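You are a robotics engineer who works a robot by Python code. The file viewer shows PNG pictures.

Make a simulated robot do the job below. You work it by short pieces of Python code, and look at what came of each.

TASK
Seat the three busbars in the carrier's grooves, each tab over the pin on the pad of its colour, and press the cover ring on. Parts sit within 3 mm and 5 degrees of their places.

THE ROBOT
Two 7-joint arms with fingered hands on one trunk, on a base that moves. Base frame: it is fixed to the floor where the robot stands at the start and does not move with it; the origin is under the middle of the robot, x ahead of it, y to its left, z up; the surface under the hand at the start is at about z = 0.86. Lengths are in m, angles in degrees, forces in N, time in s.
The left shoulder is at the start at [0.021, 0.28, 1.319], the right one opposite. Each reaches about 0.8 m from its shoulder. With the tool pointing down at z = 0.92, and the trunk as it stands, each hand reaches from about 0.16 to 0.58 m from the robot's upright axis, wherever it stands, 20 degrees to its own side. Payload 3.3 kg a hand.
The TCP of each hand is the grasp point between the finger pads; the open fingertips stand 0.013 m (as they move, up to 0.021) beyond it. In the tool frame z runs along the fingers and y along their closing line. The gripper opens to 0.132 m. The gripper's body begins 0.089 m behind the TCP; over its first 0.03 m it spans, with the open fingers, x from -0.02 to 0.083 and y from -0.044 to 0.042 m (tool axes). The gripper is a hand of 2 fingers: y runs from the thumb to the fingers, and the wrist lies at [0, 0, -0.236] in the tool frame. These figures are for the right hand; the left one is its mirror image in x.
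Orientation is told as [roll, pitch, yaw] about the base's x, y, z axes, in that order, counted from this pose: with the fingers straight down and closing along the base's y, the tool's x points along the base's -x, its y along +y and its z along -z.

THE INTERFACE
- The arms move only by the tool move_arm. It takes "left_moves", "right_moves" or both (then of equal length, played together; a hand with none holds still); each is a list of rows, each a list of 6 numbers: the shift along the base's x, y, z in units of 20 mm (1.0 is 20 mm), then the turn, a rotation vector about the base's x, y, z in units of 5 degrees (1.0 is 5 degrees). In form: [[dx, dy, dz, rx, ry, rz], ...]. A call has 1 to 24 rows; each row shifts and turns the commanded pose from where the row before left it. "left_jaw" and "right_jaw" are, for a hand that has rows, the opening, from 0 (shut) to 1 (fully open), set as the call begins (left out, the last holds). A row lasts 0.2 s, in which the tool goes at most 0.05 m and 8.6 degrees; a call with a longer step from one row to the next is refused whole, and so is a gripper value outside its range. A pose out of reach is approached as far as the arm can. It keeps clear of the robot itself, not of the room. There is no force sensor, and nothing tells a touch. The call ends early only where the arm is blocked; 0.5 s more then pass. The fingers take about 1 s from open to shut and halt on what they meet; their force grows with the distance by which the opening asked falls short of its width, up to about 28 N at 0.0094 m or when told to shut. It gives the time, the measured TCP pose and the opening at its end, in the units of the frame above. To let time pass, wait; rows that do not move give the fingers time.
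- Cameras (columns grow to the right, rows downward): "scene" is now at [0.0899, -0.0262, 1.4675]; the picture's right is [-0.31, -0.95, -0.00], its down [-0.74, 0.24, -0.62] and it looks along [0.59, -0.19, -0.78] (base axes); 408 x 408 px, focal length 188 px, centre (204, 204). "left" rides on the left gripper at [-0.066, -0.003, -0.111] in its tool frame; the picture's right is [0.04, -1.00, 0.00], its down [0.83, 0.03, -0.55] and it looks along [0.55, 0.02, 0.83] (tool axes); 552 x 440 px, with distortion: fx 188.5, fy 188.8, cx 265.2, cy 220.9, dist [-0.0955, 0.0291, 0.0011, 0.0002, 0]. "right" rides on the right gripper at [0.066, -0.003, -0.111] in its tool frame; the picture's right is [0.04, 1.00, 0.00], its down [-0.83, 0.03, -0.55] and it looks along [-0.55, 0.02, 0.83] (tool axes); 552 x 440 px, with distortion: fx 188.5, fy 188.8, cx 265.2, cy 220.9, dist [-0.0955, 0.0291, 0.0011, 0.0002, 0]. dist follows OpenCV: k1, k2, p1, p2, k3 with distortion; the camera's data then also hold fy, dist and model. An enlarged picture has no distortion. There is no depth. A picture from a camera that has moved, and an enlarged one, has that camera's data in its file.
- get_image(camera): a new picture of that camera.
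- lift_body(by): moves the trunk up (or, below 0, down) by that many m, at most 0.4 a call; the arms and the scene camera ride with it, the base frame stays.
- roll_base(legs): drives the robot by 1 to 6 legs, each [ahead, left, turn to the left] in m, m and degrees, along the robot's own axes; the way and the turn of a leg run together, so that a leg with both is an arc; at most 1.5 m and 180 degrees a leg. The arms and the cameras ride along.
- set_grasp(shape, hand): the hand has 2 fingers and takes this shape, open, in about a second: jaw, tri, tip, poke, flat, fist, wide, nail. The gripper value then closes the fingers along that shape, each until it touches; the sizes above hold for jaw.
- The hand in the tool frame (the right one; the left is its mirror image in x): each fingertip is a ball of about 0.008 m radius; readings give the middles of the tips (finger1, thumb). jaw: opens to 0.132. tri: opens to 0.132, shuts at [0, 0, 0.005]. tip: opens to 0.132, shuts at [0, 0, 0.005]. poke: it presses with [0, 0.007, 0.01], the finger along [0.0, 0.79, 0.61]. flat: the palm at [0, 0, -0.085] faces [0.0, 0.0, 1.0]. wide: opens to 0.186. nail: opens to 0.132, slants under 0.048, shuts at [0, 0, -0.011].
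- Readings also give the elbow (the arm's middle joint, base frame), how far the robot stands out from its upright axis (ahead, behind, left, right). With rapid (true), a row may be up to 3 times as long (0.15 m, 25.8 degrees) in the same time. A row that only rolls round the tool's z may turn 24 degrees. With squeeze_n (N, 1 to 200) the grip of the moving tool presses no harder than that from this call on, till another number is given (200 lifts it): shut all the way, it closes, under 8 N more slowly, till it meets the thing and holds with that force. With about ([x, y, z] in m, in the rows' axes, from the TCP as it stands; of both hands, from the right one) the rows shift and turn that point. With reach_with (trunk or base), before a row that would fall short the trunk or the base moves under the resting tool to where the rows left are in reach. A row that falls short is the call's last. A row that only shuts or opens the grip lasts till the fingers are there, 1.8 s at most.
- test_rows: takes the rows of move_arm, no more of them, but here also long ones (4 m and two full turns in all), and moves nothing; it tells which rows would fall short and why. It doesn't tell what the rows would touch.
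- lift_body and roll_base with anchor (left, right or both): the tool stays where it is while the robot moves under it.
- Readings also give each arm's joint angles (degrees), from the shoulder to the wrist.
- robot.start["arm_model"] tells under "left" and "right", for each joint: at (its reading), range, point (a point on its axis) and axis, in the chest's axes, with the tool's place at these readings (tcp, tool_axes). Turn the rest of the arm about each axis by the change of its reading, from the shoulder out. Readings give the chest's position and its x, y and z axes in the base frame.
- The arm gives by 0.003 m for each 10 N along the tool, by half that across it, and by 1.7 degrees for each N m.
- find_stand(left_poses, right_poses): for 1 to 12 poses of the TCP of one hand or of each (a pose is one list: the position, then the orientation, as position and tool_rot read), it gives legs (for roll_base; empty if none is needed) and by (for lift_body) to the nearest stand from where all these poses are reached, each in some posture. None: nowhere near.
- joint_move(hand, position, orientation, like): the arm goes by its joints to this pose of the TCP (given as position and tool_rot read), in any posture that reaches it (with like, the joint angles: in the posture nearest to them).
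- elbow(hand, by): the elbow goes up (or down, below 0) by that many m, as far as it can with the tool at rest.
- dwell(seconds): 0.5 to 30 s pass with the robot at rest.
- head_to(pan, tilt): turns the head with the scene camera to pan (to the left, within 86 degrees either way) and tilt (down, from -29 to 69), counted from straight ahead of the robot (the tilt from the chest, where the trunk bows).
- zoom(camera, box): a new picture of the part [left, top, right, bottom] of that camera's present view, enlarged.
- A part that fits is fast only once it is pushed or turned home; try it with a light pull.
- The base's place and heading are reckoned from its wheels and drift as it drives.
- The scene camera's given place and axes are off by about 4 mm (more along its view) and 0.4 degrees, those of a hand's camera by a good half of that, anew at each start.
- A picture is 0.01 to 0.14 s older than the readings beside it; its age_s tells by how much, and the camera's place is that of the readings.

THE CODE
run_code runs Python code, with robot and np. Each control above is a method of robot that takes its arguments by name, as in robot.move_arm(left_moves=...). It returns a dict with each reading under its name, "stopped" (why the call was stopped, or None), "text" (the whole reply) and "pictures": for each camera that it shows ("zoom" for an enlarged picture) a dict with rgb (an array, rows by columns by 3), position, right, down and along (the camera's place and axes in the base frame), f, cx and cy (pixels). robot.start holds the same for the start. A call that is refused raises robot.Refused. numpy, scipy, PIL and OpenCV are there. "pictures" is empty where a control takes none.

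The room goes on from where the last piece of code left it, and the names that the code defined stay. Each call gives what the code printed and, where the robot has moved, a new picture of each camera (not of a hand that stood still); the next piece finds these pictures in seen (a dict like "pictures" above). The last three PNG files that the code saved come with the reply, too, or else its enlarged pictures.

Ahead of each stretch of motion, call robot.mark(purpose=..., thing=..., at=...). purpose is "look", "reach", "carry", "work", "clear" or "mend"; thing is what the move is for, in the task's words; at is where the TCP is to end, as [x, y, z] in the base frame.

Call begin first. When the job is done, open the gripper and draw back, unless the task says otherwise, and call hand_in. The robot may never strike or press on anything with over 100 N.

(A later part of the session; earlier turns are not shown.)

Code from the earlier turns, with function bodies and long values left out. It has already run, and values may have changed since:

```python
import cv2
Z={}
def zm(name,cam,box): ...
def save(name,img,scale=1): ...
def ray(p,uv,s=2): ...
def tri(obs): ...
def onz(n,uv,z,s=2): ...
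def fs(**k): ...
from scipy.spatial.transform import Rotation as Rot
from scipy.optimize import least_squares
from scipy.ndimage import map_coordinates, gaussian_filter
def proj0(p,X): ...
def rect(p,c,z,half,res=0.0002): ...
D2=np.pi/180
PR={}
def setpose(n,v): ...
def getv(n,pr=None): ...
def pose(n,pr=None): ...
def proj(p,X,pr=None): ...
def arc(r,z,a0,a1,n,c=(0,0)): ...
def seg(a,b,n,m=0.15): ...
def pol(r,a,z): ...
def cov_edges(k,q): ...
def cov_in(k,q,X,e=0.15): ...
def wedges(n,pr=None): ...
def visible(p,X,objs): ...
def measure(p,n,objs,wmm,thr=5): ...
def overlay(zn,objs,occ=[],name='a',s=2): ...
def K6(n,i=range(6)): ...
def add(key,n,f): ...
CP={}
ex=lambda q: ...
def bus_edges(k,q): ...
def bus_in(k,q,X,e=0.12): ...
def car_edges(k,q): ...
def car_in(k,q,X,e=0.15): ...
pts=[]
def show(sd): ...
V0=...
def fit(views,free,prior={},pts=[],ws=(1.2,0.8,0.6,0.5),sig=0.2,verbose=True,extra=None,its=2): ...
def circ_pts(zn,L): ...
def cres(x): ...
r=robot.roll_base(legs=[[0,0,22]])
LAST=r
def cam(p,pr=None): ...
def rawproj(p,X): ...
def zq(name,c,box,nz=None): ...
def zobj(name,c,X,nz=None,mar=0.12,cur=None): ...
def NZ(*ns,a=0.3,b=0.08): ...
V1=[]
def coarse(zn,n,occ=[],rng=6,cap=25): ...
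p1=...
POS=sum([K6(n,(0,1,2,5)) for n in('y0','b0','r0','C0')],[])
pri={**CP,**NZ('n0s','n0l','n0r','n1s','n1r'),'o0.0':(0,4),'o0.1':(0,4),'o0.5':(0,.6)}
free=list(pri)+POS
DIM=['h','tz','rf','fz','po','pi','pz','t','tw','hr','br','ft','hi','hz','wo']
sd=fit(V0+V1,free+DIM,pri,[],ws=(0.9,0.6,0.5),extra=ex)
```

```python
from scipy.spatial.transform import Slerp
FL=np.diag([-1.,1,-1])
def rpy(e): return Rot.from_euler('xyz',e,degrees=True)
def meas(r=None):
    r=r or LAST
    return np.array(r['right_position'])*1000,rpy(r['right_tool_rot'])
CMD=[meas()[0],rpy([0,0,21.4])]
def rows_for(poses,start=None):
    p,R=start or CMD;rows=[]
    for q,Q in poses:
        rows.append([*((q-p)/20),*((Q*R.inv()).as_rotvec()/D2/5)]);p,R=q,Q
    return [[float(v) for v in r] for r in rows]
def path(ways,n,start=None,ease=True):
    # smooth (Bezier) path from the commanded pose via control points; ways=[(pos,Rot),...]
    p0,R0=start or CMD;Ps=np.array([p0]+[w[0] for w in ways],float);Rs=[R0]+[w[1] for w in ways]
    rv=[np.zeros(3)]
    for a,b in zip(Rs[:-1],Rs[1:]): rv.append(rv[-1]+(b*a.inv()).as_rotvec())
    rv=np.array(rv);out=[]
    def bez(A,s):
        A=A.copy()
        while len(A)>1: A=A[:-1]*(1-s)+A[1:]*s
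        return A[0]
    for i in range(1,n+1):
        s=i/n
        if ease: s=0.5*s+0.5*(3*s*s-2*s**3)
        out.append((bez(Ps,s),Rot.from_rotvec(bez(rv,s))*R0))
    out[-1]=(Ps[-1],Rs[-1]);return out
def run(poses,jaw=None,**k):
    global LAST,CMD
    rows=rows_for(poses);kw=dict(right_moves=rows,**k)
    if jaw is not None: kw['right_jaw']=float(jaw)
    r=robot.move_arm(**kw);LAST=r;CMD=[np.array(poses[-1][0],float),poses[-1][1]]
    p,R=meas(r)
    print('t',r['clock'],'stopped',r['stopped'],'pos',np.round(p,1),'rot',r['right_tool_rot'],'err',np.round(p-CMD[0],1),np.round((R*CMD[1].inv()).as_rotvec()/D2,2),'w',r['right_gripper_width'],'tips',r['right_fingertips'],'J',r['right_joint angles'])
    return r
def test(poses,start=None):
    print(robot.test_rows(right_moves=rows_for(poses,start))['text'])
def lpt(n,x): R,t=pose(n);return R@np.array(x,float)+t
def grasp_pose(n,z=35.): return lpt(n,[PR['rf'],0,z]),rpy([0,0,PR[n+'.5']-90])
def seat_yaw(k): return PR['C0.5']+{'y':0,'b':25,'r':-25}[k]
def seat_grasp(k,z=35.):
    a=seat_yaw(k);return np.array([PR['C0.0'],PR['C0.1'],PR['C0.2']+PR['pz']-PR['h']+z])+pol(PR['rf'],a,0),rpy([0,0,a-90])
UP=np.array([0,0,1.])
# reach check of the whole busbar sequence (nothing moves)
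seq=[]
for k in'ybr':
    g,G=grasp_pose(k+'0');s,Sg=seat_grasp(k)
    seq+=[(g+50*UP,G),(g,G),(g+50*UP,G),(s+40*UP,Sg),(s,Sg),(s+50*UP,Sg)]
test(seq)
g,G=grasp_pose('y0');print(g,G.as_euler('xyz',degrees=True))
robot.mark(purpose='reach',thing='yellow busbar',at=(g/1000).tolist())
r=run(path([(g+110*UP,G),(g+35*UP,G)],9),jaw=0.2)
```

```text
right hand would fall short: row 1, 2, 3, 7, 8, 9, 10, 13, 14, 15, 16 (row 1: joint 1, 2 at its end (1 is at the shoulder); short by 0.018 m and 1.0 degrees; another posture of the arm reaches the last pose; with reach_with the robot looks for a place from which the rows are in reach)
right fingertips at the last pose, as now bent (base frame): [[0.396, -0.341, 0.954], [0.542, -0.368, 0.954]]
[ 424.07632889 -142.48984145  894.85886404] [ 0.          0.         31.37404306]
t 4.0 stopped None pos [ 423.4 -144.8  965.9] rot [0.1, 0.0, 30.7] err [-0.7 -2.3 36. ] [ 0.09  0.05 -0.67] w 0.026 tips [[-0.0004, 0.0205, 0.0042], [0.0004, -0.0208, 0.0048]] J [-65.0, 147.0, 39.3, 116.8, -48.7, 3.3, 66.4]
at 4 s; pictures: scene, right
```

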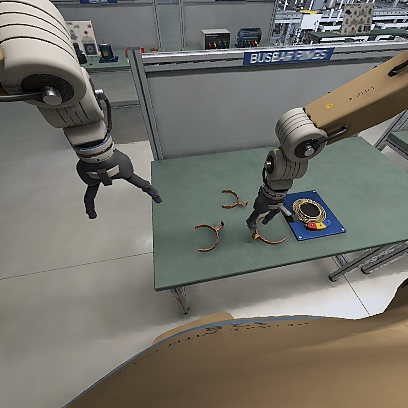

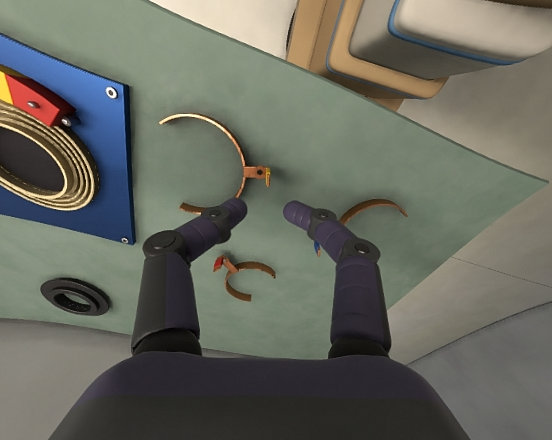

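```python
print(LAST['text'])
AM=robot.start['arm_model']['right'];LIM=np.array(AM['range'])
def fk(q):
    R=np.eye(3);t=np.zeros(3);el=None
    for i in range(7):
        a=np.array(AM['axis'][i]);a=a/np.linalg.norm(a);p=np.array(AM['point'][i])
        if i==3: el=R@p+t
        Ri=Rot.from_rotvec(a*(q[i]-AM['at'][i])*D2).as_matrix();t=R@(p-Ri@p)+t;R=R@Ri
    return R@np.array(AM['tcp'])+t,R@np.array(AM['tool_axes']).T,el
def chest(r=None):
    r=r or LAST;return np.array(r['chest position']),np.array(r['chest axes']).T
c,A=chest();p,R,el=fk(LAST['right_joint angles']);print(c+A@p,LAST['right_position'],c+A@el)
def ik(pos,Rr,q0,c,A,wm=0.02):
    pt=A.T@(np.array(pos)/1000-c);Rt=A.T@Rr.as_matrix()@FL
    def f(q):
        p,R,_=fk(q);m=np.minimum(q-LIM[:,0],LIM[:,1]-q)
        return np.r_[(p-pt)*1000,Rot.from_matrix(R@Rt.T).as_rotvec()/D2*3,wm*np.maximum(0,25-m),0.003*(q-q0)]
    r=least_squares(f,np.clip(q0,LIM[:,0]+.1,LIM[:,1]-.1),bounds=(LIM[:,0],LIM[:,1]));q=r.x
    return q,np.linalg.norm(r.fun[:6]),np.minimum(q-LIM[:,0],LIM[:,1]-q).min(),c+A@fk(q)[2]
for dz in(0,-0.1,-0.15,-0.2,-0.25):
    q=np.array(LAST['right_joint angles']);print('dz',dz)
    for k in'ybr':
        for nm,(g,G) in(('pick',grasp_pose(k+'0')),('seat',seat_grasp(k))):
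            q,e,m,el=ik(g,G,q,c+[0,0,dz],A);print('  ',k,nm,np.round(q),round(e,1),round(m),np.round(el,2))
```

```text
clock: 4.0
left_position: [0.3521, 0.2078, 1.1188]
left_tool_rot: [0.1, 0.1, 21.4]
left_gripper_width: 0.1323
left_shape: jaw
left_fingertips: [[-0.0001, 0.0748, 0.0043], [0.0009, -0.0748, 0.0045]]
left_joint angles: [122.6, -3.5, -116.5, 81.2, -66.7, 36.0, -95.4]
left_elbow: [0.1666, 0.3181, 1.4587]
right_position: [0.4234, -0.1448, 0.9659]
right_tool_rot: [0.1, 0.0, 30.7]
right_gripper_width: 0.026
right_shape: jaw
right_fingertips: [[-0.0004, 0.0205, 0.0042], [0.0004, -0.0208, 0.0048]]
right_joint angles: [-65.0, 147.0, 39.3, 116.8, -48.7, 3.3, 66.4]
right_elbow: [0.3969, -0.2984, 1.4028]
right hand out of reach, approached as far as the arm can: row 7 (row 7: joint 1, 2 at its end (1 is at the shoulder); short by 0.007 m and 0.0 degrees)
right joints allow a turn about the tool's z of: [100.0, -230.0]
trunk travel left (down, up): [-0.6, 0.161]
robot x, y, heading: [-0.0011, -0.0004, 21.4]
stands out: [0.496, 0.296, 0.337, 0.498]
chest position: [0.006, 0.0005, 1.3163]
chest axes: [[0.9308, 0.3654, -0.0089], [-0.3654, 0.9308, 0.0012], [0.0087, 0.0021, 1.0]]
head pan, tilt: [-18.2, 51.1]
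[ 0.41985333 -0.14519119  0.96811819] [0.4234, -0.1448, 0.9659] [ 0.397464   -0.29886637  1.40351699]
dz 0
   y pick [-66. 147.  21. 116. -25.  -3.  59.] 38.3 0 [ 0.4  -0.31  1.39]
   y seat [-58. 125.   1.  96. -27.  12. -49.] 0.0 8 [ 0.36 -0.42  1.38]
   b pick [ -66.  147.   29.  111.  -22.    0. -127.] 93.7 0 [ 0.4 -0.3  1.4]
   b seat [-60. 123.   1.  88. -27.  18. -80.] 0.0 6 [ 0.35 -0.42  1.37]
   r pick [-66. 147.  20.  96. -20.   8. -73.] 73.6 0 [ 0.4  -0.31  1.39]
   r seat [-61. 127.   8.  99. -30.   9. -20.] 0.0 5 [ 0.36 -0.41  1.38]
dz -0.1
   y pick [-62. 146.  42. 117. -53.   7.  66.] 0.0 1 [ 0.39 -0.31  1.32]
   y seat [-32. 123.  -3. 103. -46.  18. -53.] 0.0 24 [ 0.31 -0.44  1.33]
   b pick [ -66.  147.   49.  107.  -46.    8. -124.] 47.2 0 [ 0.4 -0.3  1.3]
   b seat [-36. 114.   9.  93. -60.  18. -91.] 0.0 24 [ 0.31 -0.47  1.3 ]
   r pick [-66. 147.  39.  86. -46.  19. -79.] 27.3 0 [ 0.4 -0.3  1.3]
   r seat [-40. 117.  17. 105. -60.  13. -26.] 0.0 24 [ 0.32 -0.45  1.31]
dz -0.15
   y pick [-55. 143.  47. 119. -59.  14.  66.] 0.0 4 [ 0.38 -0.32  1.29]
   y seat [-22. 122.  -1. 104. -57.  23. -56.] 0.0 25 [ 0.29 -0.45  1.3 ]
   b pick [ -66.  147.   61.  105.  -60.   13. -124.] 35.8 0 [ 0.4  -0.29  1.26]
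   b seat [-25. 120.   0.  94. -60.  25. -90.] 0.0 24 [ 0.29 -0.46  1.29]
   r pick [-66. 147.  51.  81. -63.  22. -86.] 17.6 0 [ 0.4  -0.3   1.25]
   r seat [-27. 122.   9. 107. -60.  20. -25.] 0.0 24 [ 0.3  -0.45  1.29]
dz -0.2
   y pick [-48. 143.  49. 119. -63.  22.  66.] 0.0 4 [ 0.36 -0.33  1.27]
   y seat [-16. 126.  -2. 103. -61.  29. -58.] 0.0 21 [ 0.28 -0.44  1.28]
   b pick [ -66.  147.   73.  102.  -73.   17. -126.] 30.8 0 [ 0.4  -0.29  1.21]
   b seat [-18. 125.  -3.  94. -63.  32. -91.] 0.0 21 [ 0.28 -0.45  1.27]
   r pick [-66. 147.  63.  75. -78.  22. -93.] 14.7 0 [ 0.4  -0.29  1.21]
   r seat [-19. 126.   7. 107. -63.  28. -26.] 0.0 21 [ 0.29 -0.44  1.27]
dz -0.25
   y pick [-40. 144.  51. 117. -67.  31.  64.] 0.0 3 [ 0.34 -0.33  1.24]
   y seat [-11. 132.  -2. 100. -64.  37. -60.] 0.0 15 [ 0.26 -0.43  1.25]
   b pick [ -66.  147.   83.   99.  -84.   19. -129.] 31.5 0 [ 0.39 -0.29  1.17]
   b seat [-15. 131.  -4.  91. -66.  39. -94.] 0.0 16 [ 0.27 -0.43  1.24]
   r pick [-61. 147.  66.  73. -84.  24. -95.] 18.9 0 [ 0.39 -0.3   1.18]
   r seat [-14. 132.   6. 104. -67.  36. -29.] 0.0 15 [ 0.27 -0.43  1.25]
at 4 s; pictures: none, as the robot has not moved
```

```python
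AXS=np.array(AM['axis']);AXS/=np.linalg.norm(AXS,axis=1)[:,None];PTS=np.array(AM['point']);AT=np.array(AM['at']);TCP0=np.array(AM['tcp']);TA=np.array(AM['tool_axes']).T
KS=[np.array([[0,-a[2],a[1]],[a[2],0,-a[0]],[-a[1],a[0],0]]) for a in AXS];K2=[k@k for k in KS]
def fkj(q):
    R=np.eye(3);t=np.zeros(3);ax=[];pt=[]
    for i in range(7):
        ax.append(R@AXS[i]);pt.append(R@PTS[i]+t);th=(q[i]-AT[i])*D2
        Ri=np.eye(3)+np.sin(th)*KS[i]+(1-np.cos(th))*K2[i];t=R@(PTS[i]-Ri@PTS[i])+t;R=R@Ri
    p=R@TCP0+t;ax=np.array(ax);pt=np.array(pt)
    return p,R@TA,pt[3],np.vstack([np.cross(ax,p-pt).T*1000*D2,ax.T*3])
def ik(pos,Rr,q0,c,A,n=40):
    pt=A.T@(np.array(pos)/1000-c);Rt=A.T@Rr.as_matrix()@FL;q=np.array(q0,float)
    for it in range(n):
        p,R,el,J=fkj(q);M=Rt@R.T
        e=np.r_[(pt-p)*1000,Rot.from_matrix(M).as_rotvec()/D2*3]
        lo=np.maximum(0,25-(q-LIM[:,0]));hi=np.maximum(0,25-(LIM[:,1]-q));w=0.1*((lo>0)|(hi>0))+1e-3
        d=np.linalg.solve(J.T@J+np.diag(w**2+0.02),J.T@e+w**2*(lo-hi))
        d*=min(1,20/max(1e-9,abs(d).max()));q=np.clip(q+d,LIM[:,0],LIM[:,1])
        if abs(d).max()<0.05: break
    return q,np.linalg.norm(e),np.minimum(q-LIM[:,0],LIM[:,1]-q).min(),c+A@el
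def stand(x,y,h,dz):
    A=Rot.from_euler('z',h,degrees=True).as_matrix()@Rot.from_euler('y',0.5,degrees=True).as_matrix()
    return np.array([x,y,1.317+dz])+A@[0.0077,0,0],A
TG=[]
for k in'ybr': TG+=[(k+' pick',)+grasp_pose(k+'0'),(k+' seat',)+seat_grasp(k)]
print('normal branch, this stand')
for dz in(0,-0.1):
    q=np.array([70,30,-90,110,0,0,60.]);c,A=stand(0,0,21.4,dz)
    for nm,g,G in TG:
        q,e,m,el=ik(g,G,q,c,A,80);print('  ',dz,nm,np.round(q),round(e,1),round(m),np.round(el,2))
out=[]
for h in(35,45,55,65):
  for u in(0.0,0.05,0.10):
    for v in(0.05,-0.05,-0.15,-0.25):
      for dz in(-0.08,-0.16):
        x,y=0.967*u-0.256*v,0.256*u+0.967*v;c,A=stand(x,y,h,dz);q=np.array([-40,130,20,110,-50,15,60.]);ms=[]
        for nm,g,G in TG:
            q,e,m,el=ik(g,G,q,c,A);ms.append(m if e<1.5 else -e)
        q,e,m,el=ik([851,-325,885],rpy([0,0,90]),q,c,A)
        out.append((min(ms),h,u,v,dz,np.round(ms),round(m if e<1.5 else -e)))
for o in sorted(out,key=lambda o:-o[0])[:14]: print(o)
print()
for o in sorted(out,key=lambda o:-min(o[0],o[-1]))[:8]: print(o)
```

```text
normal branch, this stand
   0 y pick [  91.   38. -122.  106.  -59.   -8.   55.] 0.0 25 [ 0.41 -0.31  1.31]
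   0 y seat [  94.   75. -123.   91.  -61.    1.  -67.] 0.0 23 [ 0.32 -0.47  1.31]
   0 b pick [  90.   16. -122.   79.  -58.    6. -132.] 0.0 25 [ 0.41 -0.2   1.3 ]
   0 b seat [  93.   75. -123.   82.  -61.    5. -100.] 0.0 23 [ 0.32 -0.47  1.31]
   0 r pick [  87.   23. -123.   54.  -60.   17.  -97.] 0.0 24 [ 0.41 -0.23  1.29]
   0 r seat [  94.   71. -123.   95.  -61.   -1.  -35.] 0.0 23 [ 0.33 -0.46  1.31]
   -0.1 y pick [ 111.   39. -125.  117.  -63.    5.   63.] 0.0 21 [ 0.4  -0.32  1.29]
   -0.1 y seat [ 121.   79. -128.   98.  -81.    5.  -66.] 0.1 3 [ 0.3  -0.48  1.24]
   -0.1 b pick [ 107.   18. -124.   90.  -61.   16. -125.] 0.0 23 [ 0.41 -0.21  1.28]
   -0.1 b seat [ 120.   78. -128.   88.  -81.    6. -100.] 0.1 3 [ 0.3  -0.48  1.24]
   -0.1 r pick [ 103.   26. -127.   67.  -65.   23.  -91.] 0.0 19 [ 0.41 -0.25  1.26]
   -0.1 r seat [ 120.   74. -129.  102.  -78.    5.  -32.] 0.0 6 [ 0.31 -0.47  1.25]
(np.float64(4.511044338464956), 45, 0.0, 0.05, -0.08, array([ 5., 22., 17., 25., 28., 22.]), -178)
(np.float64(0.0), 55, 0.0, 0.05, -0.08, array([ 0., 21., 10., 23., 26., 20.]), -210)
(np.float64(-4.852704768679093), 65, 0.0, 0.05, -0.08, array([-5., 10.,  4.,  9., 25., 12.]), -96)
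(np.float64(-8.432925576837912), 45, 0.0, 0.05, -0.16, array([-8., 14., 15., 17., 25., 14.]), -157)
(np.float64(-44.38207273680141), 45, 0.05, 0.05, -0.08, array([-44.,  19.,   7.,  21.,  28.,  17.]), -182)
(np.float64(-45.277745635625855), 55, 0.0, -0.05, -0.08, array([-45.,  16.,  13.,  17.,  25.,  14.]), -177)
(np.float64(-47.06397758863439), 55, 0.0, 0.05, -0.16, array([-47.,   2.,   5.,   7.,  25.,   1.]), -95)
(np.float64(-47.670055099120695), 65, 0.0, 0.05, -0.16, array([-48.,   3., -16.,   4.,  15.,   9.]), -85)
(np.float64(-65.94763633787149), 65, 0.05, 0.05, -0.08, array([-66.,   4., -55.,   2.,  19.,   5.]), -170)
(np.float64(-67.68926341268511), 35, 0.0, -0.05, -0.08, array([  6.,  24., -43., -68.,   2., -56.]), -222)
(np.float64(-68.90305286865788), 35, 0.0, 0.05, -0.08, array([ 13.,  28.,   5., -69.,   9.,  31.]), -291)
(np.float64(-71.26881152191365), 35, 0.1, 0.05, -0.08, array([-71.,  19.,   6.,  21.,  23.,  20.]), -122)
(np.float64(-75.52148137445218), 55, 0.05, 0.05, -0.08, array([-76.,  19.,  -9.,  17.,  21.,  21.]), -183)
(np.float64(-76.18104092961197), 65, 0.0, -0.15, -0.08, array([-76.,   4.,  10.,  11.,  20.,  -5.]), -120)

(np.float64(-47.670055099120695), 65, 0.0, 0.05, -0.16, array([-48.,   3., -16.,   4.,  15.,   9.]), -85)
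(np.float64(-94.27915545545162), 55, 0.0, -0.05, -0.16, array([-94.,  -6.,   9.,   0.,  24.,   2.]), -63)
(np.float64(-47.06397758863439), 55, 0.0, 0.05, -0.16, array([-47.,   2.,   5.,   7.,  25.,   1.]), -95)
(np.float64(-4.852704768679093), 65, 0.0, 0.05, -0.08, array([-5., 10.,  4.,  9., 25., 12.]), -96)
(np.float64(-102.44216469594264), 65, 0.05, 0.05, -0.16, array([ -88.,    1., -102.,    0.,    6.,    5.]), -46)
(np.float64(-91.72831162775553), 45, 0.05, 0.05, -0.16, array([-92.,   6.,   2.,   9.,  24.,   6.]), -112)
(np.float64(-118.55060479274705), 55, 0.05, 0.05, -0.16, array([-119.,  -19.,  -57.,    3.,   18.,    1.]), -61)
(np.float64(-76.18104092961197), 65, 0.0, -0.15, -0.08, array([-76.,   4.,  10.,  11.,  20.,  -5.]), -120)
at 4 s; pictures: none, as the robot has not moved
```

```python
c,A=chest();g,G=grasp_pose('y0')
q0=np.array(LAST['right_joint angles'])
q1,e,m,el=ik(g+70*UP,G,[91,38,-122,106,-59,-8,55],c,A,100);print(np.round(q1),e,m,el)
for s in np.linspace(0,1,11):
    p,R,el,_=fkj(q0+(q1-q0)*s);print(round(s,1),np.round(c+A@p,3),np.round(A@R[:,2],2),np.round(c+A@el,2))
import inspect
print([m for m in dir(robot) if not m.startswith('_')])
```

```text
[ 105.   39. -125.  114.  -62.    1.   62.] 0.0090670757663216 21.532292403014637 [ 0.4029159  -0.31942542  1.36303167]
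0.0 [ 0.42  -0.145  0.968] [ 0.  0. -1.] [ 0.4 -0.3  1.4]
0.1 [ 0.483 -0.258  1.013] [ 0.14 -0.08 -0.99] [ 0.36 -0.37  1.44]
0.2 [ 0.49  -0.347  1.035] [ 0.18 -0.1  -0.98] [ 0.31 -0.43  1.45]
0.3 [ 0.465 -0.392  1.021] [ 0.16 -0.03 -0.99] [ 0.27 -0.48  1.42]
0.4 [ 0.434 -0.381  0.984] [ 0.12  0.1  -0.99] [ 0.25 -0.51  1.38]
0.5 [ 0.41  -0.326  0.947] [ 0.05  0.26 -0.96] [ 0.25 -0.52  1.32]
0.6 [ 0.392 -0.247  0.926] [-0.04  0.38 -0.92] [ 0.27 -0.5   1.27]
0.7 [ 0.376 -0.174  0.922] [-0.14  0.42 -0.9 ] [ 0.31 -0.46  1.25]
0.8 [ 0.367 -0.127  0.928] [-0.19  0.36 -0.91] [ 0.36 -0.42  1.26]
0.9 [ 0.379 -0.117  0.939] [-0.16  0.21 -0.97] [ 0.39 -0.37  1.3 ]
1.0 [ 0.424 -0.142  0.965] [ 0.  0. -1.] [ 0.4  -0.32  1.36]
['Refused', 'start']
at 4 s; pictures: none, as the robot has not moved
```

```python
tgt=g+115*UP
q1,e,m,el=ik(tgt,G,[100,38,-122,110,-59,0,60],c,A,100);print(np.round(q1),e,m)
print('lowest on a straight joint path',min((c+A@fkj(q0+(q1-q0)*s)[0])[2] for s in np.linspace(0,1,21)))
robot.mark(purpose='reach',thing='yellow busbar',at=(g/1000).tolist())
try:
    r=robot.joint_move(hand='right',position=(tgt/1000).tolist(),orientation=[0,0,float(PR['y0.5']-90)],like=[float(v) for v in q1]);LAST=r;print(r['text']);CMD=[tgt,G]
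except robot.Refused as e: print('REFUSED',e)
```

```text
[ 114.   39. -126.  117.  -64.    7.   64.] 0.010797073391464266 20.143050131463376
lowest on a straight joint path 0.9538105090606226
REFUSED it found no way there; nothing moved
at 4 s; pictures: scene
```

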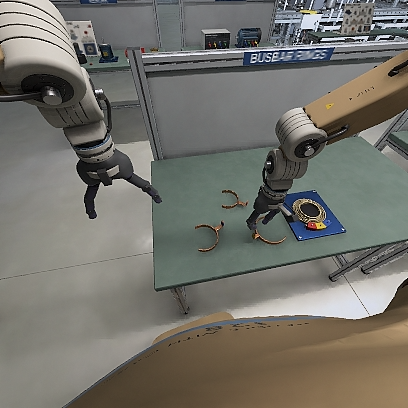

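```python
def ik_fix(pos,Rr,q0,j,val,c,A):
    pt=A.T@(np.array(pos)/1000-c);Rt=A.T@Rr.as_matrix()@FL;q=np.array(q0,float);q[j]=val
    for it in range(60):
        p,R,el,J=fkj(q);e=np.r_[(pt-p)*1000,Rot.from_matrix(Rt@R.T).as_rotvec()/D2*3];J[:,j]=0
        d=np.linalg.solve(J.T@J+0.02*np.eye(7),J.T@e);d*=min(1,15/max(1e-9,abs(d).max()));q=q+d
        if abs(d).max()<0.02: break
    return q,np.linalg.norm(e),np.minimum(q-LIM[:,0],LIM[:,1]-q).min()
def swing(q0,q1):
    Ps=np.array([c+A@fkj(q0+(q1-q0)*s)[0] for s in np.linspace(0,1,31)]);a,b=Ps[0],Ps[-1];u=np.clip((Ps-a)@(b-a)/((b-a)@(b-a)),0,1)
    return np.linalg.norm(Ps-a-u[:,None]*(b-a),axis=1).max(),Ps[:,2].min()
for off in([0,0,115],[0,0,70],[10,-40,100],[15,-70,100],[20,-100,100]):
    q=q1.copy()
    for j3 in(-140,-130,-120,-110,-100):
        q,e,m=ik_fix(g+off,G,q,2,j3,c,A);print(off,np.round(q),round(e,1),round(m),np.round(swing(q0,q),3))
```

```text
[0, 0, 115] [ 122.   33. -140.  118.  -51.   10.   67.] 0.0 7 [0.229 0.954]
[0, 0, 115] [ 117.   38. -130.  118.  -60.    8.   65.] 0.1 17 [0.239 0.954]
[0, 0, 115] [ 110.   41. -120.  117.  -69.    6.   63.] 0.1 15 [0.246 0.954]
[0, 0, 115] [ 104.   43. -110.  116.  -76.    4.   62.] 0.1 8 [0.253 0.954]
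[0, 0, 115] [  97.   44. -100.  115.  -83.    2.   61.] 0.1 1 [0.258 0.954]
[0, 0, 70] [ 114.   33. -140.  115.  -49.    4.   65.] 0.0 7 [0.241 0.923]
[0, 0, 70] [ 108.   37. -130.  114.  -58.    2.   63.] 0.1 17 [0.252 0.922]
[0, 0, 70] [ 102.   40. -120.  113.  -66.   -0.   61.] 0.1 18 [0.259 0.922]
[0, 0, 70] [  96.   42. -110.  113.  -73.   -2.   59.] 0.1 11 [0.267 0.922]
[0, 0, 70] [  89.   44. -100.  112.  -80.   -5.   58.] 0.1 4 [0.272 0.923]
[10, -40, 100] [ 120.   42. -140.  118.  -55.    7.   58.] 0.0 7 [0.21  0.942]
[10, -40, 100] [ 114.   46. -130.  117.  -63.    5.   57.] 0.0 17 [0.218 0.943]
[10, -40, 100] [ 108.   49. -120.  116.  -70.    3.   55.] 0.0 14 [0.226 0.945]
[10, -40, 100] [ 101.   51. -110.  115.  -77.    1.   54.] 0.1 7 [0.23  0.948]
[10, -40, 100] [  94.   52. -100.  115.  -83.   -0.   53.] 0.1 1 [0.235 0.95 ]
[15, -70, 100] [ 121.   48. -140.  117.  -58.    6.   52.] 0.0 7 [0.193 0.941]
[15, -70, 100] [ 115.   52. -130.  117.  -65.    4.   51.] 0.0 17 [0.202 0.945]
[15, -70, 100] [ 108.   54. -120.  116.  -72.    3.   49.] 0.0 12 [0.208 0.948]
[15, -70, 100] [ 101.   56. -110.  115.  -78.    1.   48.] 0.1 6 [0.213 0.951]
[15, -70, 100] [  95.   57. -100.  115.  -83.   -1.   48.] 0.1 1 [0.216 0.955]
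[20, -100, 100] [ 121.   54. -140.  116.  -61.    6.   46.] 0.0 7 [0.18  0.942]
[20, -100, 100] [ 115.   58. -130.  116.  -68.    4.   44.] 0.0 16 [0.187 0.947]
[20, -100, 100] [ 109.   60. -120.  115.  -74.    2.   43.] 0.0 10 [0.193 0.951]
[20, -100, 100] [ 102.   61. -110.  115.  -79.    1.   42.] 0.0 5 [0.197 0.955]
[20, -100, 100] [  95.   62. -100.  114.  -84.   -1.   42.] 0.1 0 [0.199 0.959]
at 4 s; pictures: none, as the robot has not moved
```

```python
tgt=g+[20,-100,100]
q2,e,m=ik_fix(tgt,G,q1,2,-130,c,A)
try:
    r=robot.joint_move(hand='right',position=(tgt/1000).tolist(),orientation=[0,0,float(PR['y0.5']-90)],like=[float(v) for v in q2]);LAST=r;print(r['text']);CMD=[tgt,G]
    test(seq)
except robot.Refused as e: print('REFUSED',e)
```

```text
clock: 9.1
left_position: [0.3531, 0.2093, 1.1194]
left_tool_rot: [0.1, 0.1, 21.4]
left_gripper_width: 0.1323
left_shape: jaw
left_fingertips: [[-0.0001, 0.0748, 0.0043], [0.0009, -0.0748, 0.0045]]
left_joint angles: [122.4, -3.4, -116.5, 81.2, -66.7, 35.8, -95.5]
left_elbow: [0.1693, 0.3212, 1.4613]
right_position: [0.4458, -0.2423, 0.995]
right_tool_rot: [0.1, 0.2, 31.5]
right_gripper_width: 0.0274
right_shape: jaw
right_fingertips: [[-0.0004, 0.0205, 0.0042], [-0.0012, -0.0218, 0.0054]]
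right_joint angles: [114.2, 58.6, -127.5, 116.8, -69.6, 3.4, 44.8]
right_elbow: [0.3613, -0.4134, 1.3707]
trunk travel left (down, up): [-0.6, 0.161]
robot x, y, heading: [-0.0011, -0.0004, 21.4]
stands out: [0.496, 0.296, 0.336, 0.593]
chest position: [0.0055, 0.001, 1.3173]
chest axes: [[0.9308, 0.3654, -0.0086], [-0.3654, 0.9308, 0.0019], [0.0087, 0.0013, 1.0]]
head pan, tilt: [-18.2, 51.1]
every row is in reach
right fingertips at the last pose, as now bent (base frame): [[0.451, -0.351, 0.953], [0.493, -0.358, 0.953]]
at 9 s; pictures: scene, right
```

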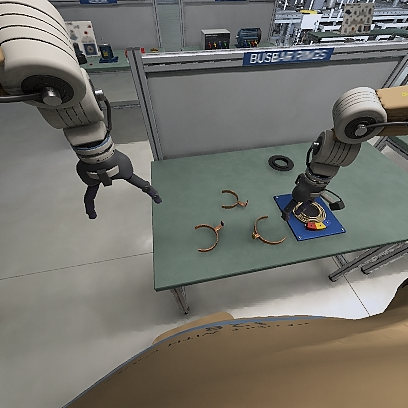

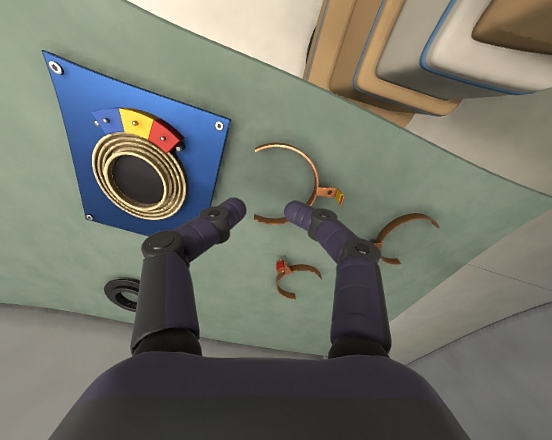

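```python
V2=[]
for n in('y0','C0'):
    zobj(f'r2{n}','right',n,nz='n2r',cur=seen['right']);V2.append((f'r2{n}',[n],[]))
a=zq('r2f','right',[195,170,335,270],'n2r');save('a',a['rgb'],2)
b=zq('s2f','scene',[272,185,322,235],'n2s');save('b',b['rgb'],2)
overlay('r2C0',['C0'],name='c');
```

```text
at 9 s; pictures: a.png, b.png, c.png
```

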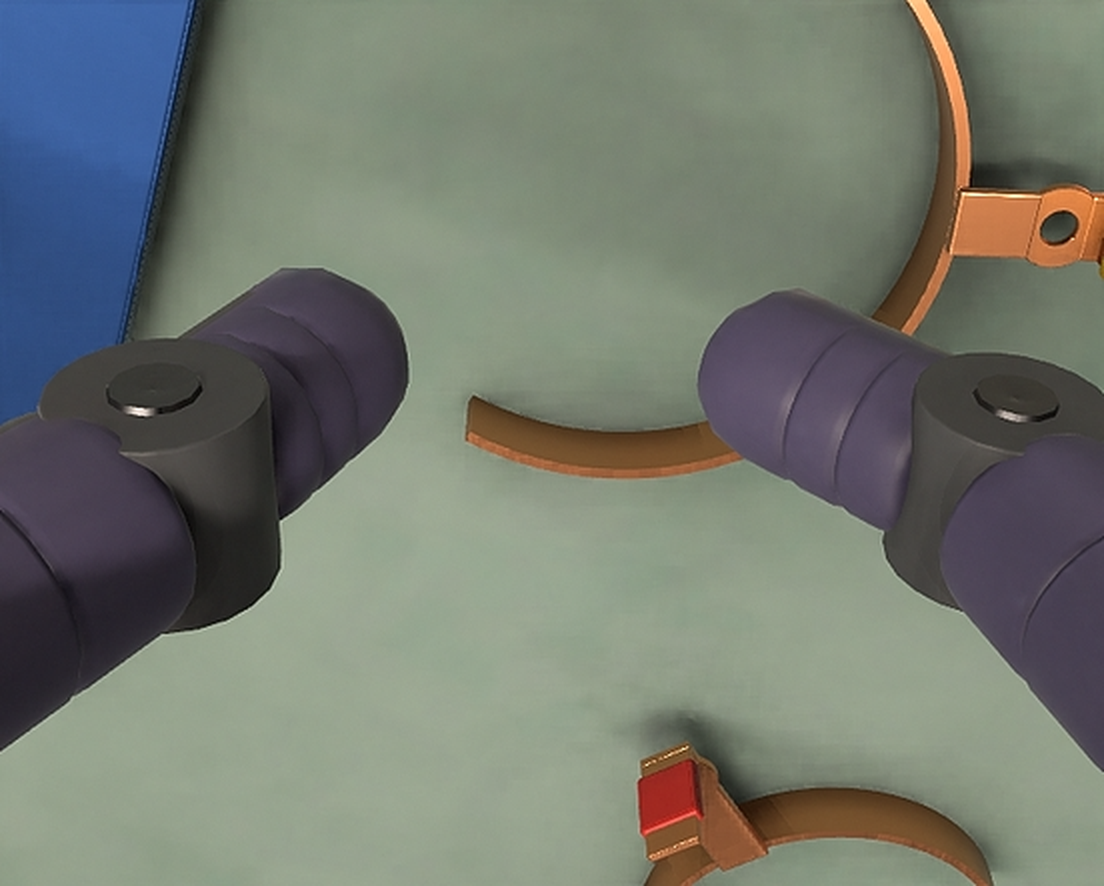

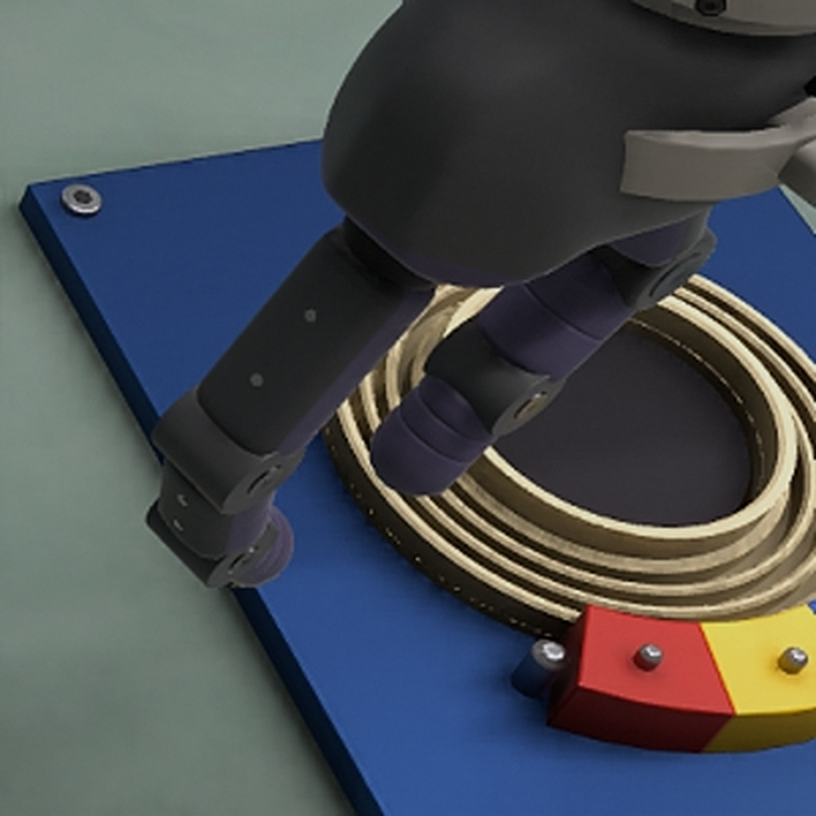

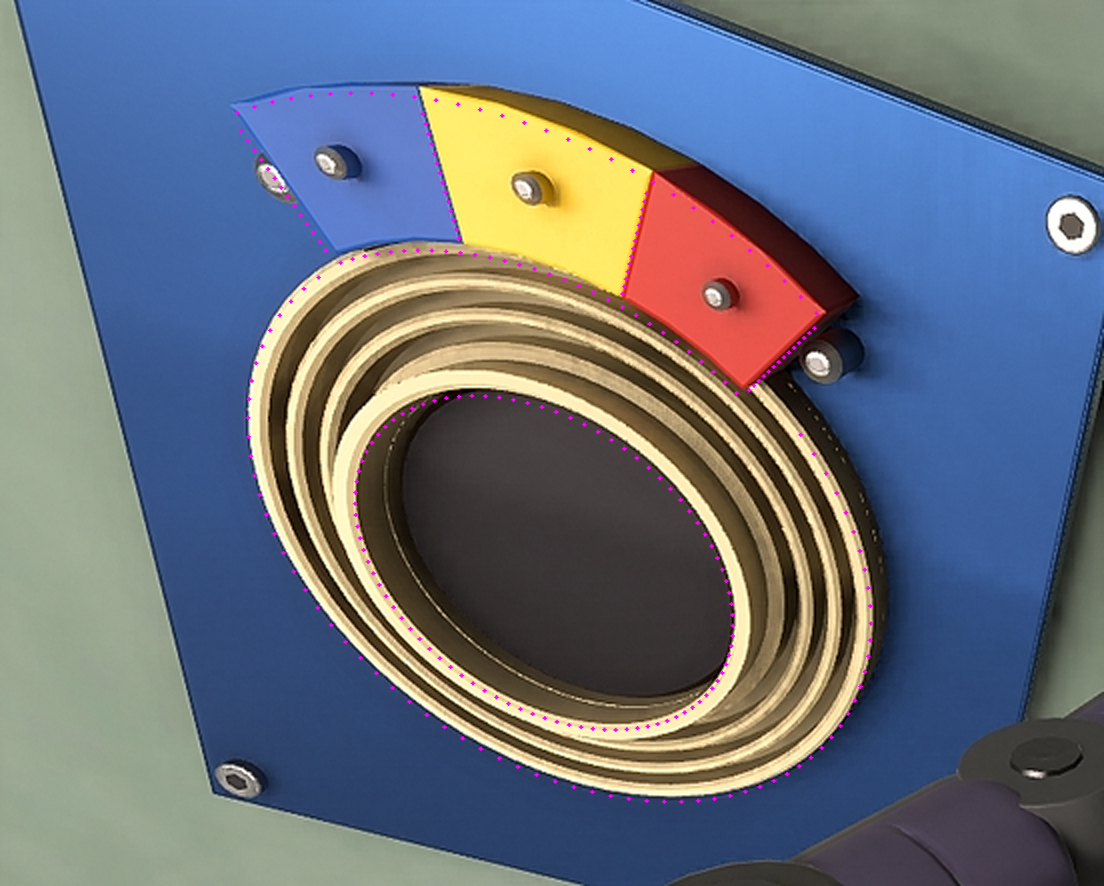

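```python
def toolT(r=None):
    p,R=meas(r);return R.as_matrix()@FL,p
def fcaps(r=None):
    r=r or LAST;R,p=toolT(r);out=[]
    for tip,s in zip(np.array(r['right_fingertips'])*1000,(1,-1)):
        j=tip+[0,s*19,-19];k=np.array([0,s*max(42,abs(j[1])),-45.]);b=np.array([0,s*32,-90.])
        out+=[(R@tip+p,R@j+p,10.5),(R@(j+[5,0,0])+p,R@(j-[5,0,0])+p,13.),(R@j+p,R@k+p,14.),(R@k+p,R@b+p,15.)]
    out.append((p+R@[0,0,-100.],p+R@[0,0,-400.],48.))
    return out
for zn,_,_ in V2: Z[zn]['caps']=fcaps()[:-1]
p2=[]
for zn,(n,),_ in V2:
    a,s,e=coarse(zn,n);p2+=a;print(zn,np.round(s,1),round(float(e),1))
sd=fit([],K6('n2r'),NZ('n2r',a=1,b=.3),p2,ws=(0,))
pri={**CP,**NZ('n0s','n0l','n0r','n1s','n1r','n2r',a=0.4,b=0.1),'o0.0':(0,4),'o0.1':(0,4),'o0.5':(0,.6)}
sd=fit(V0+V1+V2,list(pri)+POS,pri,[],ws=(0.7,0.5),extra=ex,verbose=False)
show({k:v for k,v in sd.items() if k.startswith(('right','n2','y0','C0'))})
g,G=grasp_pose('y0');print(g)
robot.mark(purpose='reach',thing='yellow busbar',at=(g/1000).tolist())
r=run(path([(g+85*UP,G),(g+55*UP,G),(g,G)],11))
```

```text
r2y0 [ 0.8 -1.2] 21.6
r2C0 [ 0.2 -1.2] 23.8
right.0 -1.62+-1.36; right.1 -1.63+-1.42; right.2 -0.42+-1.45; right.3 0.06+-0.06; right.4 -0.16+-0.09; right.5 -0.02+-0.12; n2r.0 -0.26+-0.32; n2r.1 0.44+-0.31; n2r.2 0.08+-0.26; n2r.3 -0.04+-0.07; n2r.4 0.00+-0.06; n2r.5 0.01+-0.06; y0.0 466.07+-1.40; y0.1 -213.83+-1.37; y0.2 859.81+-1.47; y0.5 121.29+-0.15; C0.0 551.11+-1.53; C0.1 -370.94+-1.41; C0.2 880.52+-1.47; C0.5 194.43+-0.15
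[ 423.50986963 -143.79266299  894.80511239]
t 11.8 stopped None pos [ 423.6 -143.   894. ] rot [0.0, 0.3, 31.5] err [ 0.1  0.8 -0.8] [-0.16  0.26  0.21] w 0.0274 tips [[-0.0004, 0.0205, 0.0042], [-0.0012, -0.0218, 0.0054]] J [92.6, 37.9, -123.2, 107.2, -59.0, -7.2, 56.8]
at 12 s; pictures: scene, right
```

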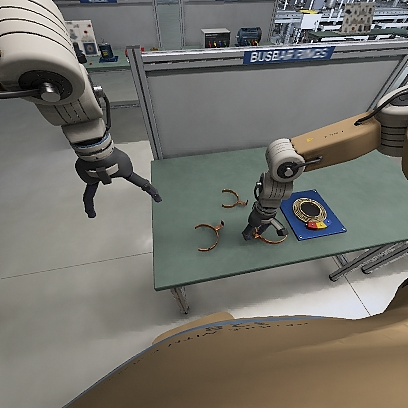

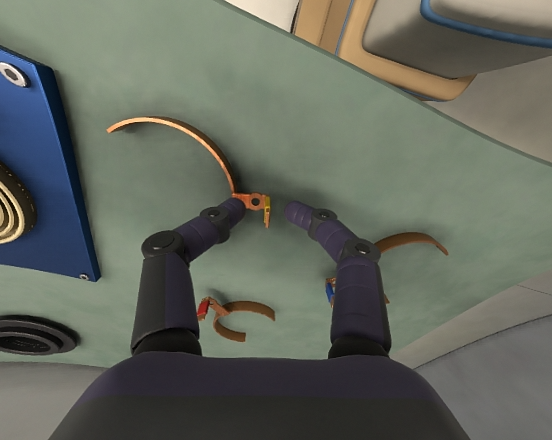

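```python
def drawballs(im,p,r=None,s=2):
    r=r or LAST;R,t=toolT(r);Rc,o=cam(p)
    for tip in np.array(r['right_fingertips'])*1000:
        C=R@tip+t;d=C-o;L=np.linalg.norm(d);d/=L;e1=np.cross(d,[0,0,1.]);e1/=np.linalg.norm(e1);e2=np.cross(d,e1)
        a=np.linspace(0,2*np.pi,40)[:,None]
        for u in proj(p,C+8*(np.cos(a)*e1+np.sin(a)*e2))*s-.5: cv2.circle(im,(int(u[0]),int(u[1])),1,(255,255,0),-1)
    return im
cur=seen['right']
p=zobj('r3y0','right','y0',nz='n3r',cur=cur,mar=0.05);p['caps']=fcaps()[:-1]
p=zq('r3f','right',[215,170,315,250],'n3r');p['caps']=fcaps()[:-1]
V3=[('r3y0',['y0'],[]),('r3f',['y0'],[])]
a,s,e=coarse('r3y0','y0',rng=4);print(s,e)
sd=fit([],K6('n3r'),NZ('n3r',a=1,b=.3),a,ws=(0,))
pri.update(NZ('n3r',a=.4,b=.1))
sd=fit(V0+V1+V2+V3,list(pri)+POS,pri,[],ws=(0.7,0.5),extra=ex,verbose=False)
show({k:v for k,v in sd.items() if k.startswith(('right','n3','y0','C0'))})
def inhand(n,x):
    R,t=toolT();return R.T@(lpt(n,x)-t)
print('flag point (z=30) in tool',inhand('y0',[PR['rf'],0,30]))
save('a',drawballs(overlay('r3f',['y0'],name=None),Z['r3f']));overlay('r3y0',['y0'],name='b');
```

```text
[-0.5  0. ] 21.075012004773633
right.0 -1.39+-1.31; right.1 -1.37+-1.39; right.2 -0.33+-1.43; right.3 0.06+-0.06; right.4 -0.17+-0.09; right.5 -0.01+-0.12; n3r.0 0.31+-0.28; n3r.1 0.07+-0.29; n3r.2 -0.30+-0.27; n3r.3 0.01+-0.09; n3r.4 0.02+-0.09; n3r.5 -0.02+-0.07; y0.0 466.34+-1.35; y0.1 -213.68+-1.34; y0.2 859.75+-1.47; y0.5 121.26+-0.14; C0.0 551.30+-1.47; C0.1 -370.83+-1.39; C0.2 880.49+-1.47; C0.5 194.41+-0.14
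flag point (z=30) in tool [ 0.11980555 -0.64231037  4.24725518]
at 12 s; pictures: a.png, b.png
```

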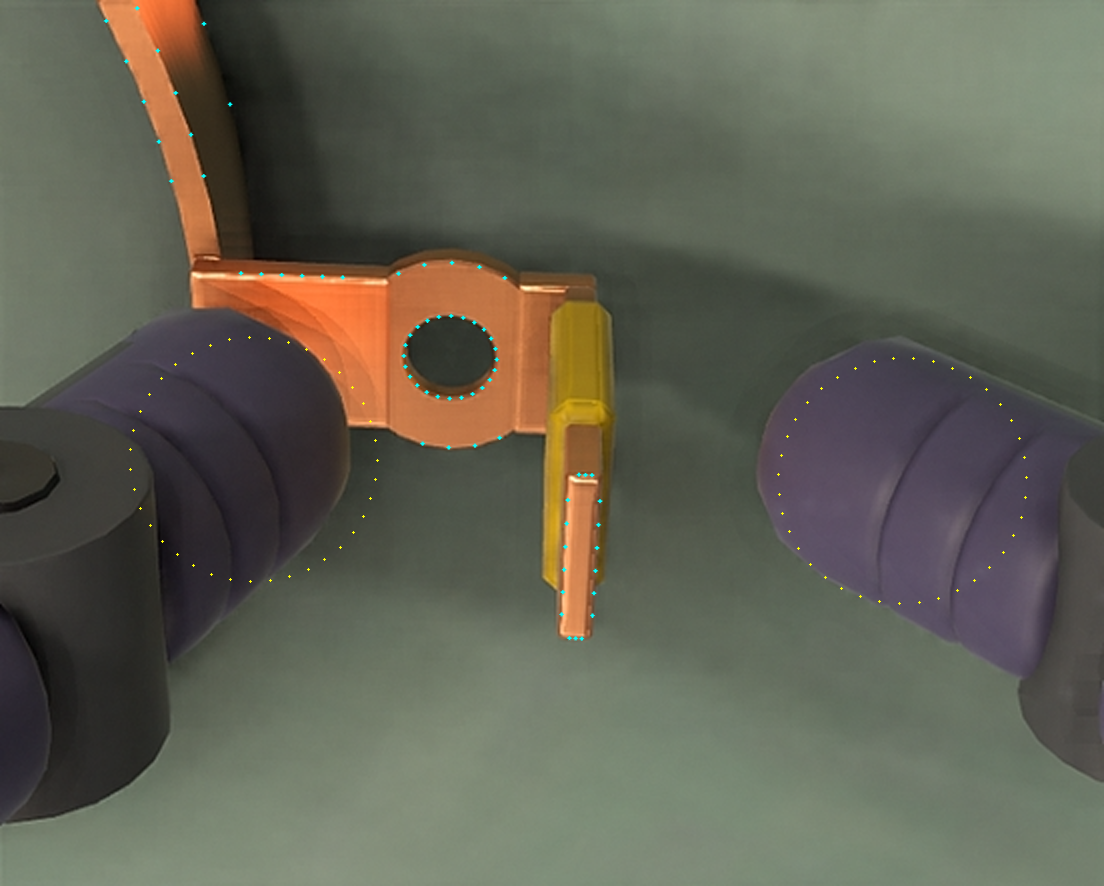

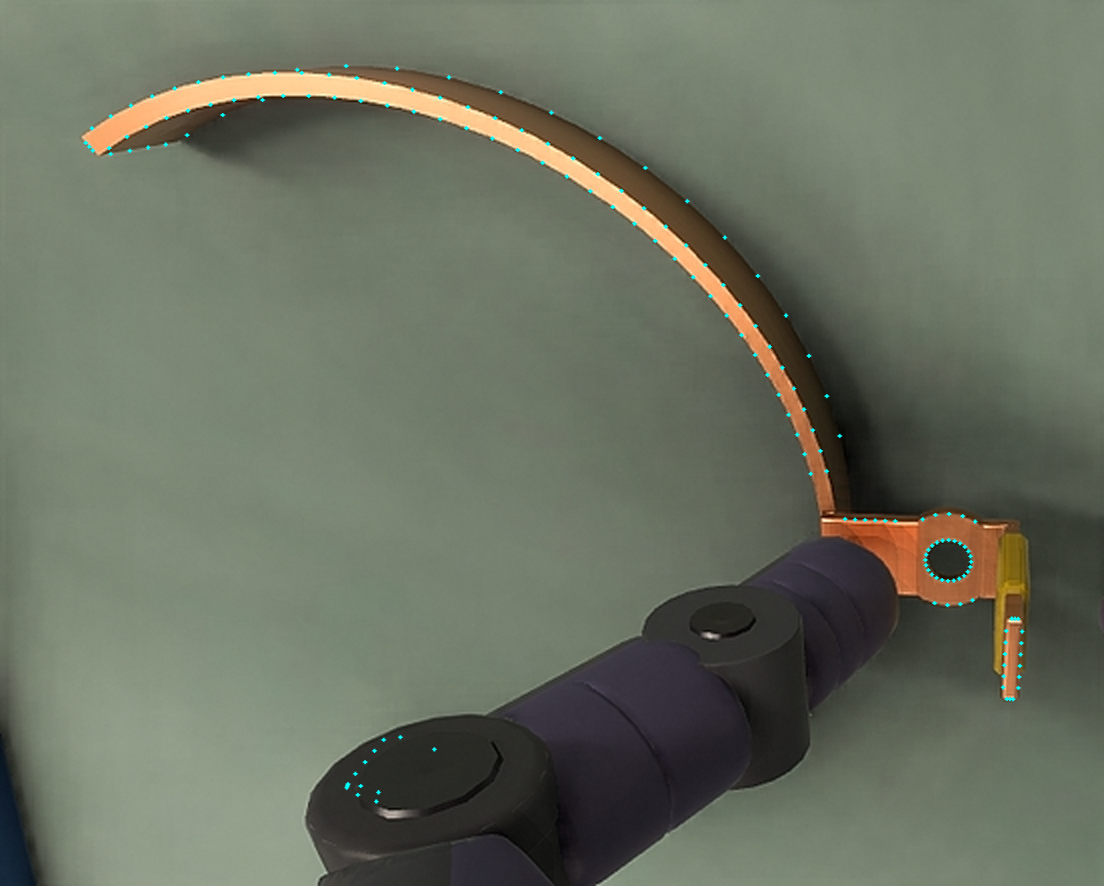

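```python
pri['right.0']=(0.24,0.3);pri['right.1']=(0.0,0.4)
sd=fit(V0+V1+V2+V3,list(pri)+POS,pri,[],ws=(0.5,),extra=ex,verbose=False)
show({k:v for k,v in sd.items() if k.startswith(('right','scene','n3','y0','b0','r0','C0'))})
e=inhand('y0',[PR['rf'],0,30]);print(e)
R,t=toolT();d=R@[e[0],e[1]+0.6,0];print('shift',d)
r=run([(CMD[0]+d,CMD[1])])
r=run([(CMD[0],CMD[1])],jaw=0)
```

```text
scene.0 -2.84+-0.87; scene.1 -0.49+-0.77; scene.2 0.67+-1.40; scene.3 0.01+-0.07; scene.4 -0.00+-0.11; scene.5 -0.08+-0.12; right.0 0.16+-0.30; right.1 -0.11+-0.39; right.2 -0.44+-1.43; right.3 0.06+-0.06; right.4 -0.17+-0.09; right.5 -0.02+-0.11; n3r.0 0.25+-0.28; n3r.1 0.11+-0.29; n3r.2 -0.26+-0.27; n3r.3 0.00+-0.09; n3r.4 0.01+-0.09; n3r.5 -0.03+-0.07; y0.0 466.42+-0.78; y0.1 -211.84+-0.60; y0.2 860.53+-1.22; y0.5 121.27+-0.14; b0.0 418.68+-0.92; b0.1 30.81+-0.57; b0.2 860.55+-1.22; b0.5 -52.48+-0.14; r0.0 603.94+-0.83; r0.1 -56.40+-0.78; r0.2 860.50+-1.23; r0.5 -115.50+-0.14; C0.0 551.41+-0.89; C0.1 -368.98+-0.70; C0.2 881.27+-1.23; C0.5 194.42+-0.14
[-0.88249585  0.88646801  3.46175887]
shift [-0.02423631  1.72851882 -0.00462072]
t 12.5 stopped None pos [ 423.3 -143.   895.8] rot [0.0, 0.1, 31.3] err [-0.2 -0.9  1. ] [-0.05  0.09  0.01] w 0.0274 tips [[-0.0004, 0.0205, 0.0042], [-0.0012, -0.0218, 0.0054]] J [92.7, 37.8, -123.1, 107.3, -59.1, -7.2, 57.0]
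t 14.0 stopped None pos [ 424.  -142.8  894.8] rot [0.1, 0.1, 31.3] err [ 0.5 -0.7 -0. ] [0.03 0.14 0.01] w 0.0026 tips [[-0.0001, 0.0095, 0.0043], [-0.0002, -0.0042, 0.004]] J [92.6, 37.6, -123.1, 107.1, -59.0, -7.2, 56.9]
at 14 s; pictures: scene, right
```

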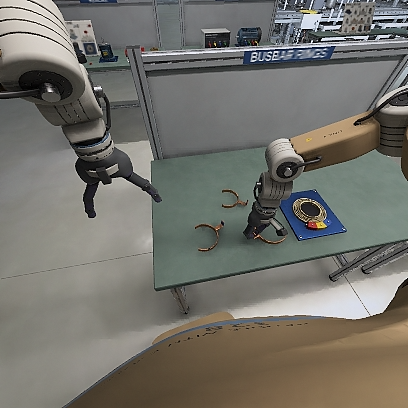

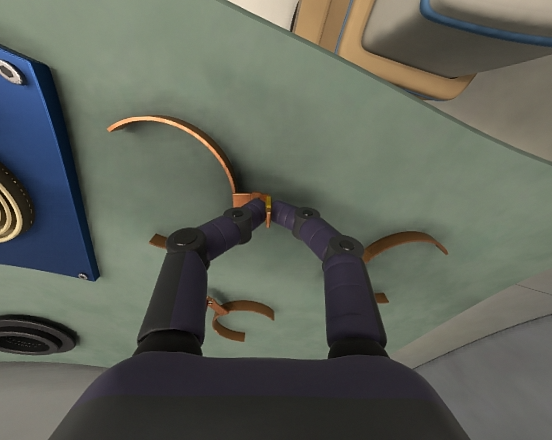

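```python
def copypose(a,b): setpose(b,getv(a))
def fcaps(r=None):
    r=r or LAST;R,p=toolT(r);out=[]
    for tip,s in zip(np.array(r['right_fingertips'])*1000,(1,-1)):
        j=tip+[0,s*15,-18];k=np.array([0,s*max(42,abs(j[1])),-38.]);b=np.array([0,s*32,-90.])
        out+=[(R@tip+p,R@j+p,10.5),(R@(j+[5,0,0])+p,R@(j-[5,0,0])+p,12.),(R@j+p,R@k+p,13.),(R@(k+[5,0,0])+p,R@(k-[5,0,0])+p,14.),(R@k+p,R@b+p,15.)]
    out.append((p+R@[0,0,-115.],p+R@[0,0,-400.],45.))
    return out
cur=seen['right'];copypose('y0','y1')
p=zobj('r4y','right','y1',cur=cur,mar=0.05);p['caps']=fcaps()[:-1]
p=zq('r4f','right',[215,170,315,250]);p['caps']=fcaps()[:-1]
sd=fit([('r4y',['y1'],[]),('r4f',['y1'],[])],K6('y1'),{},[],ws=(1.2,0.8,0.5));show(sd)
print(inhand('y1',[PR['rf'],0,30]))
save('a',drawballs(overlay('r4f',['y1'],name=None),Z['r4f']));overlay('r4y',['y1'],name='b');
```

```text
r4y y1 n=94 med=0.08; r4f y1 n=21 med=0.14
y1.0 466.87+-0.28; y1.1 -211.77+-0.39; y1.2 858.61+-0.70; y1.3 -1.96+-0.49; y1.4 1.06+-0.75; y1.5 119.62+-0.53
[-2.20750328  1.26671713  7.7264425 ]
at 14 s; pictures: a.png, b.png
```

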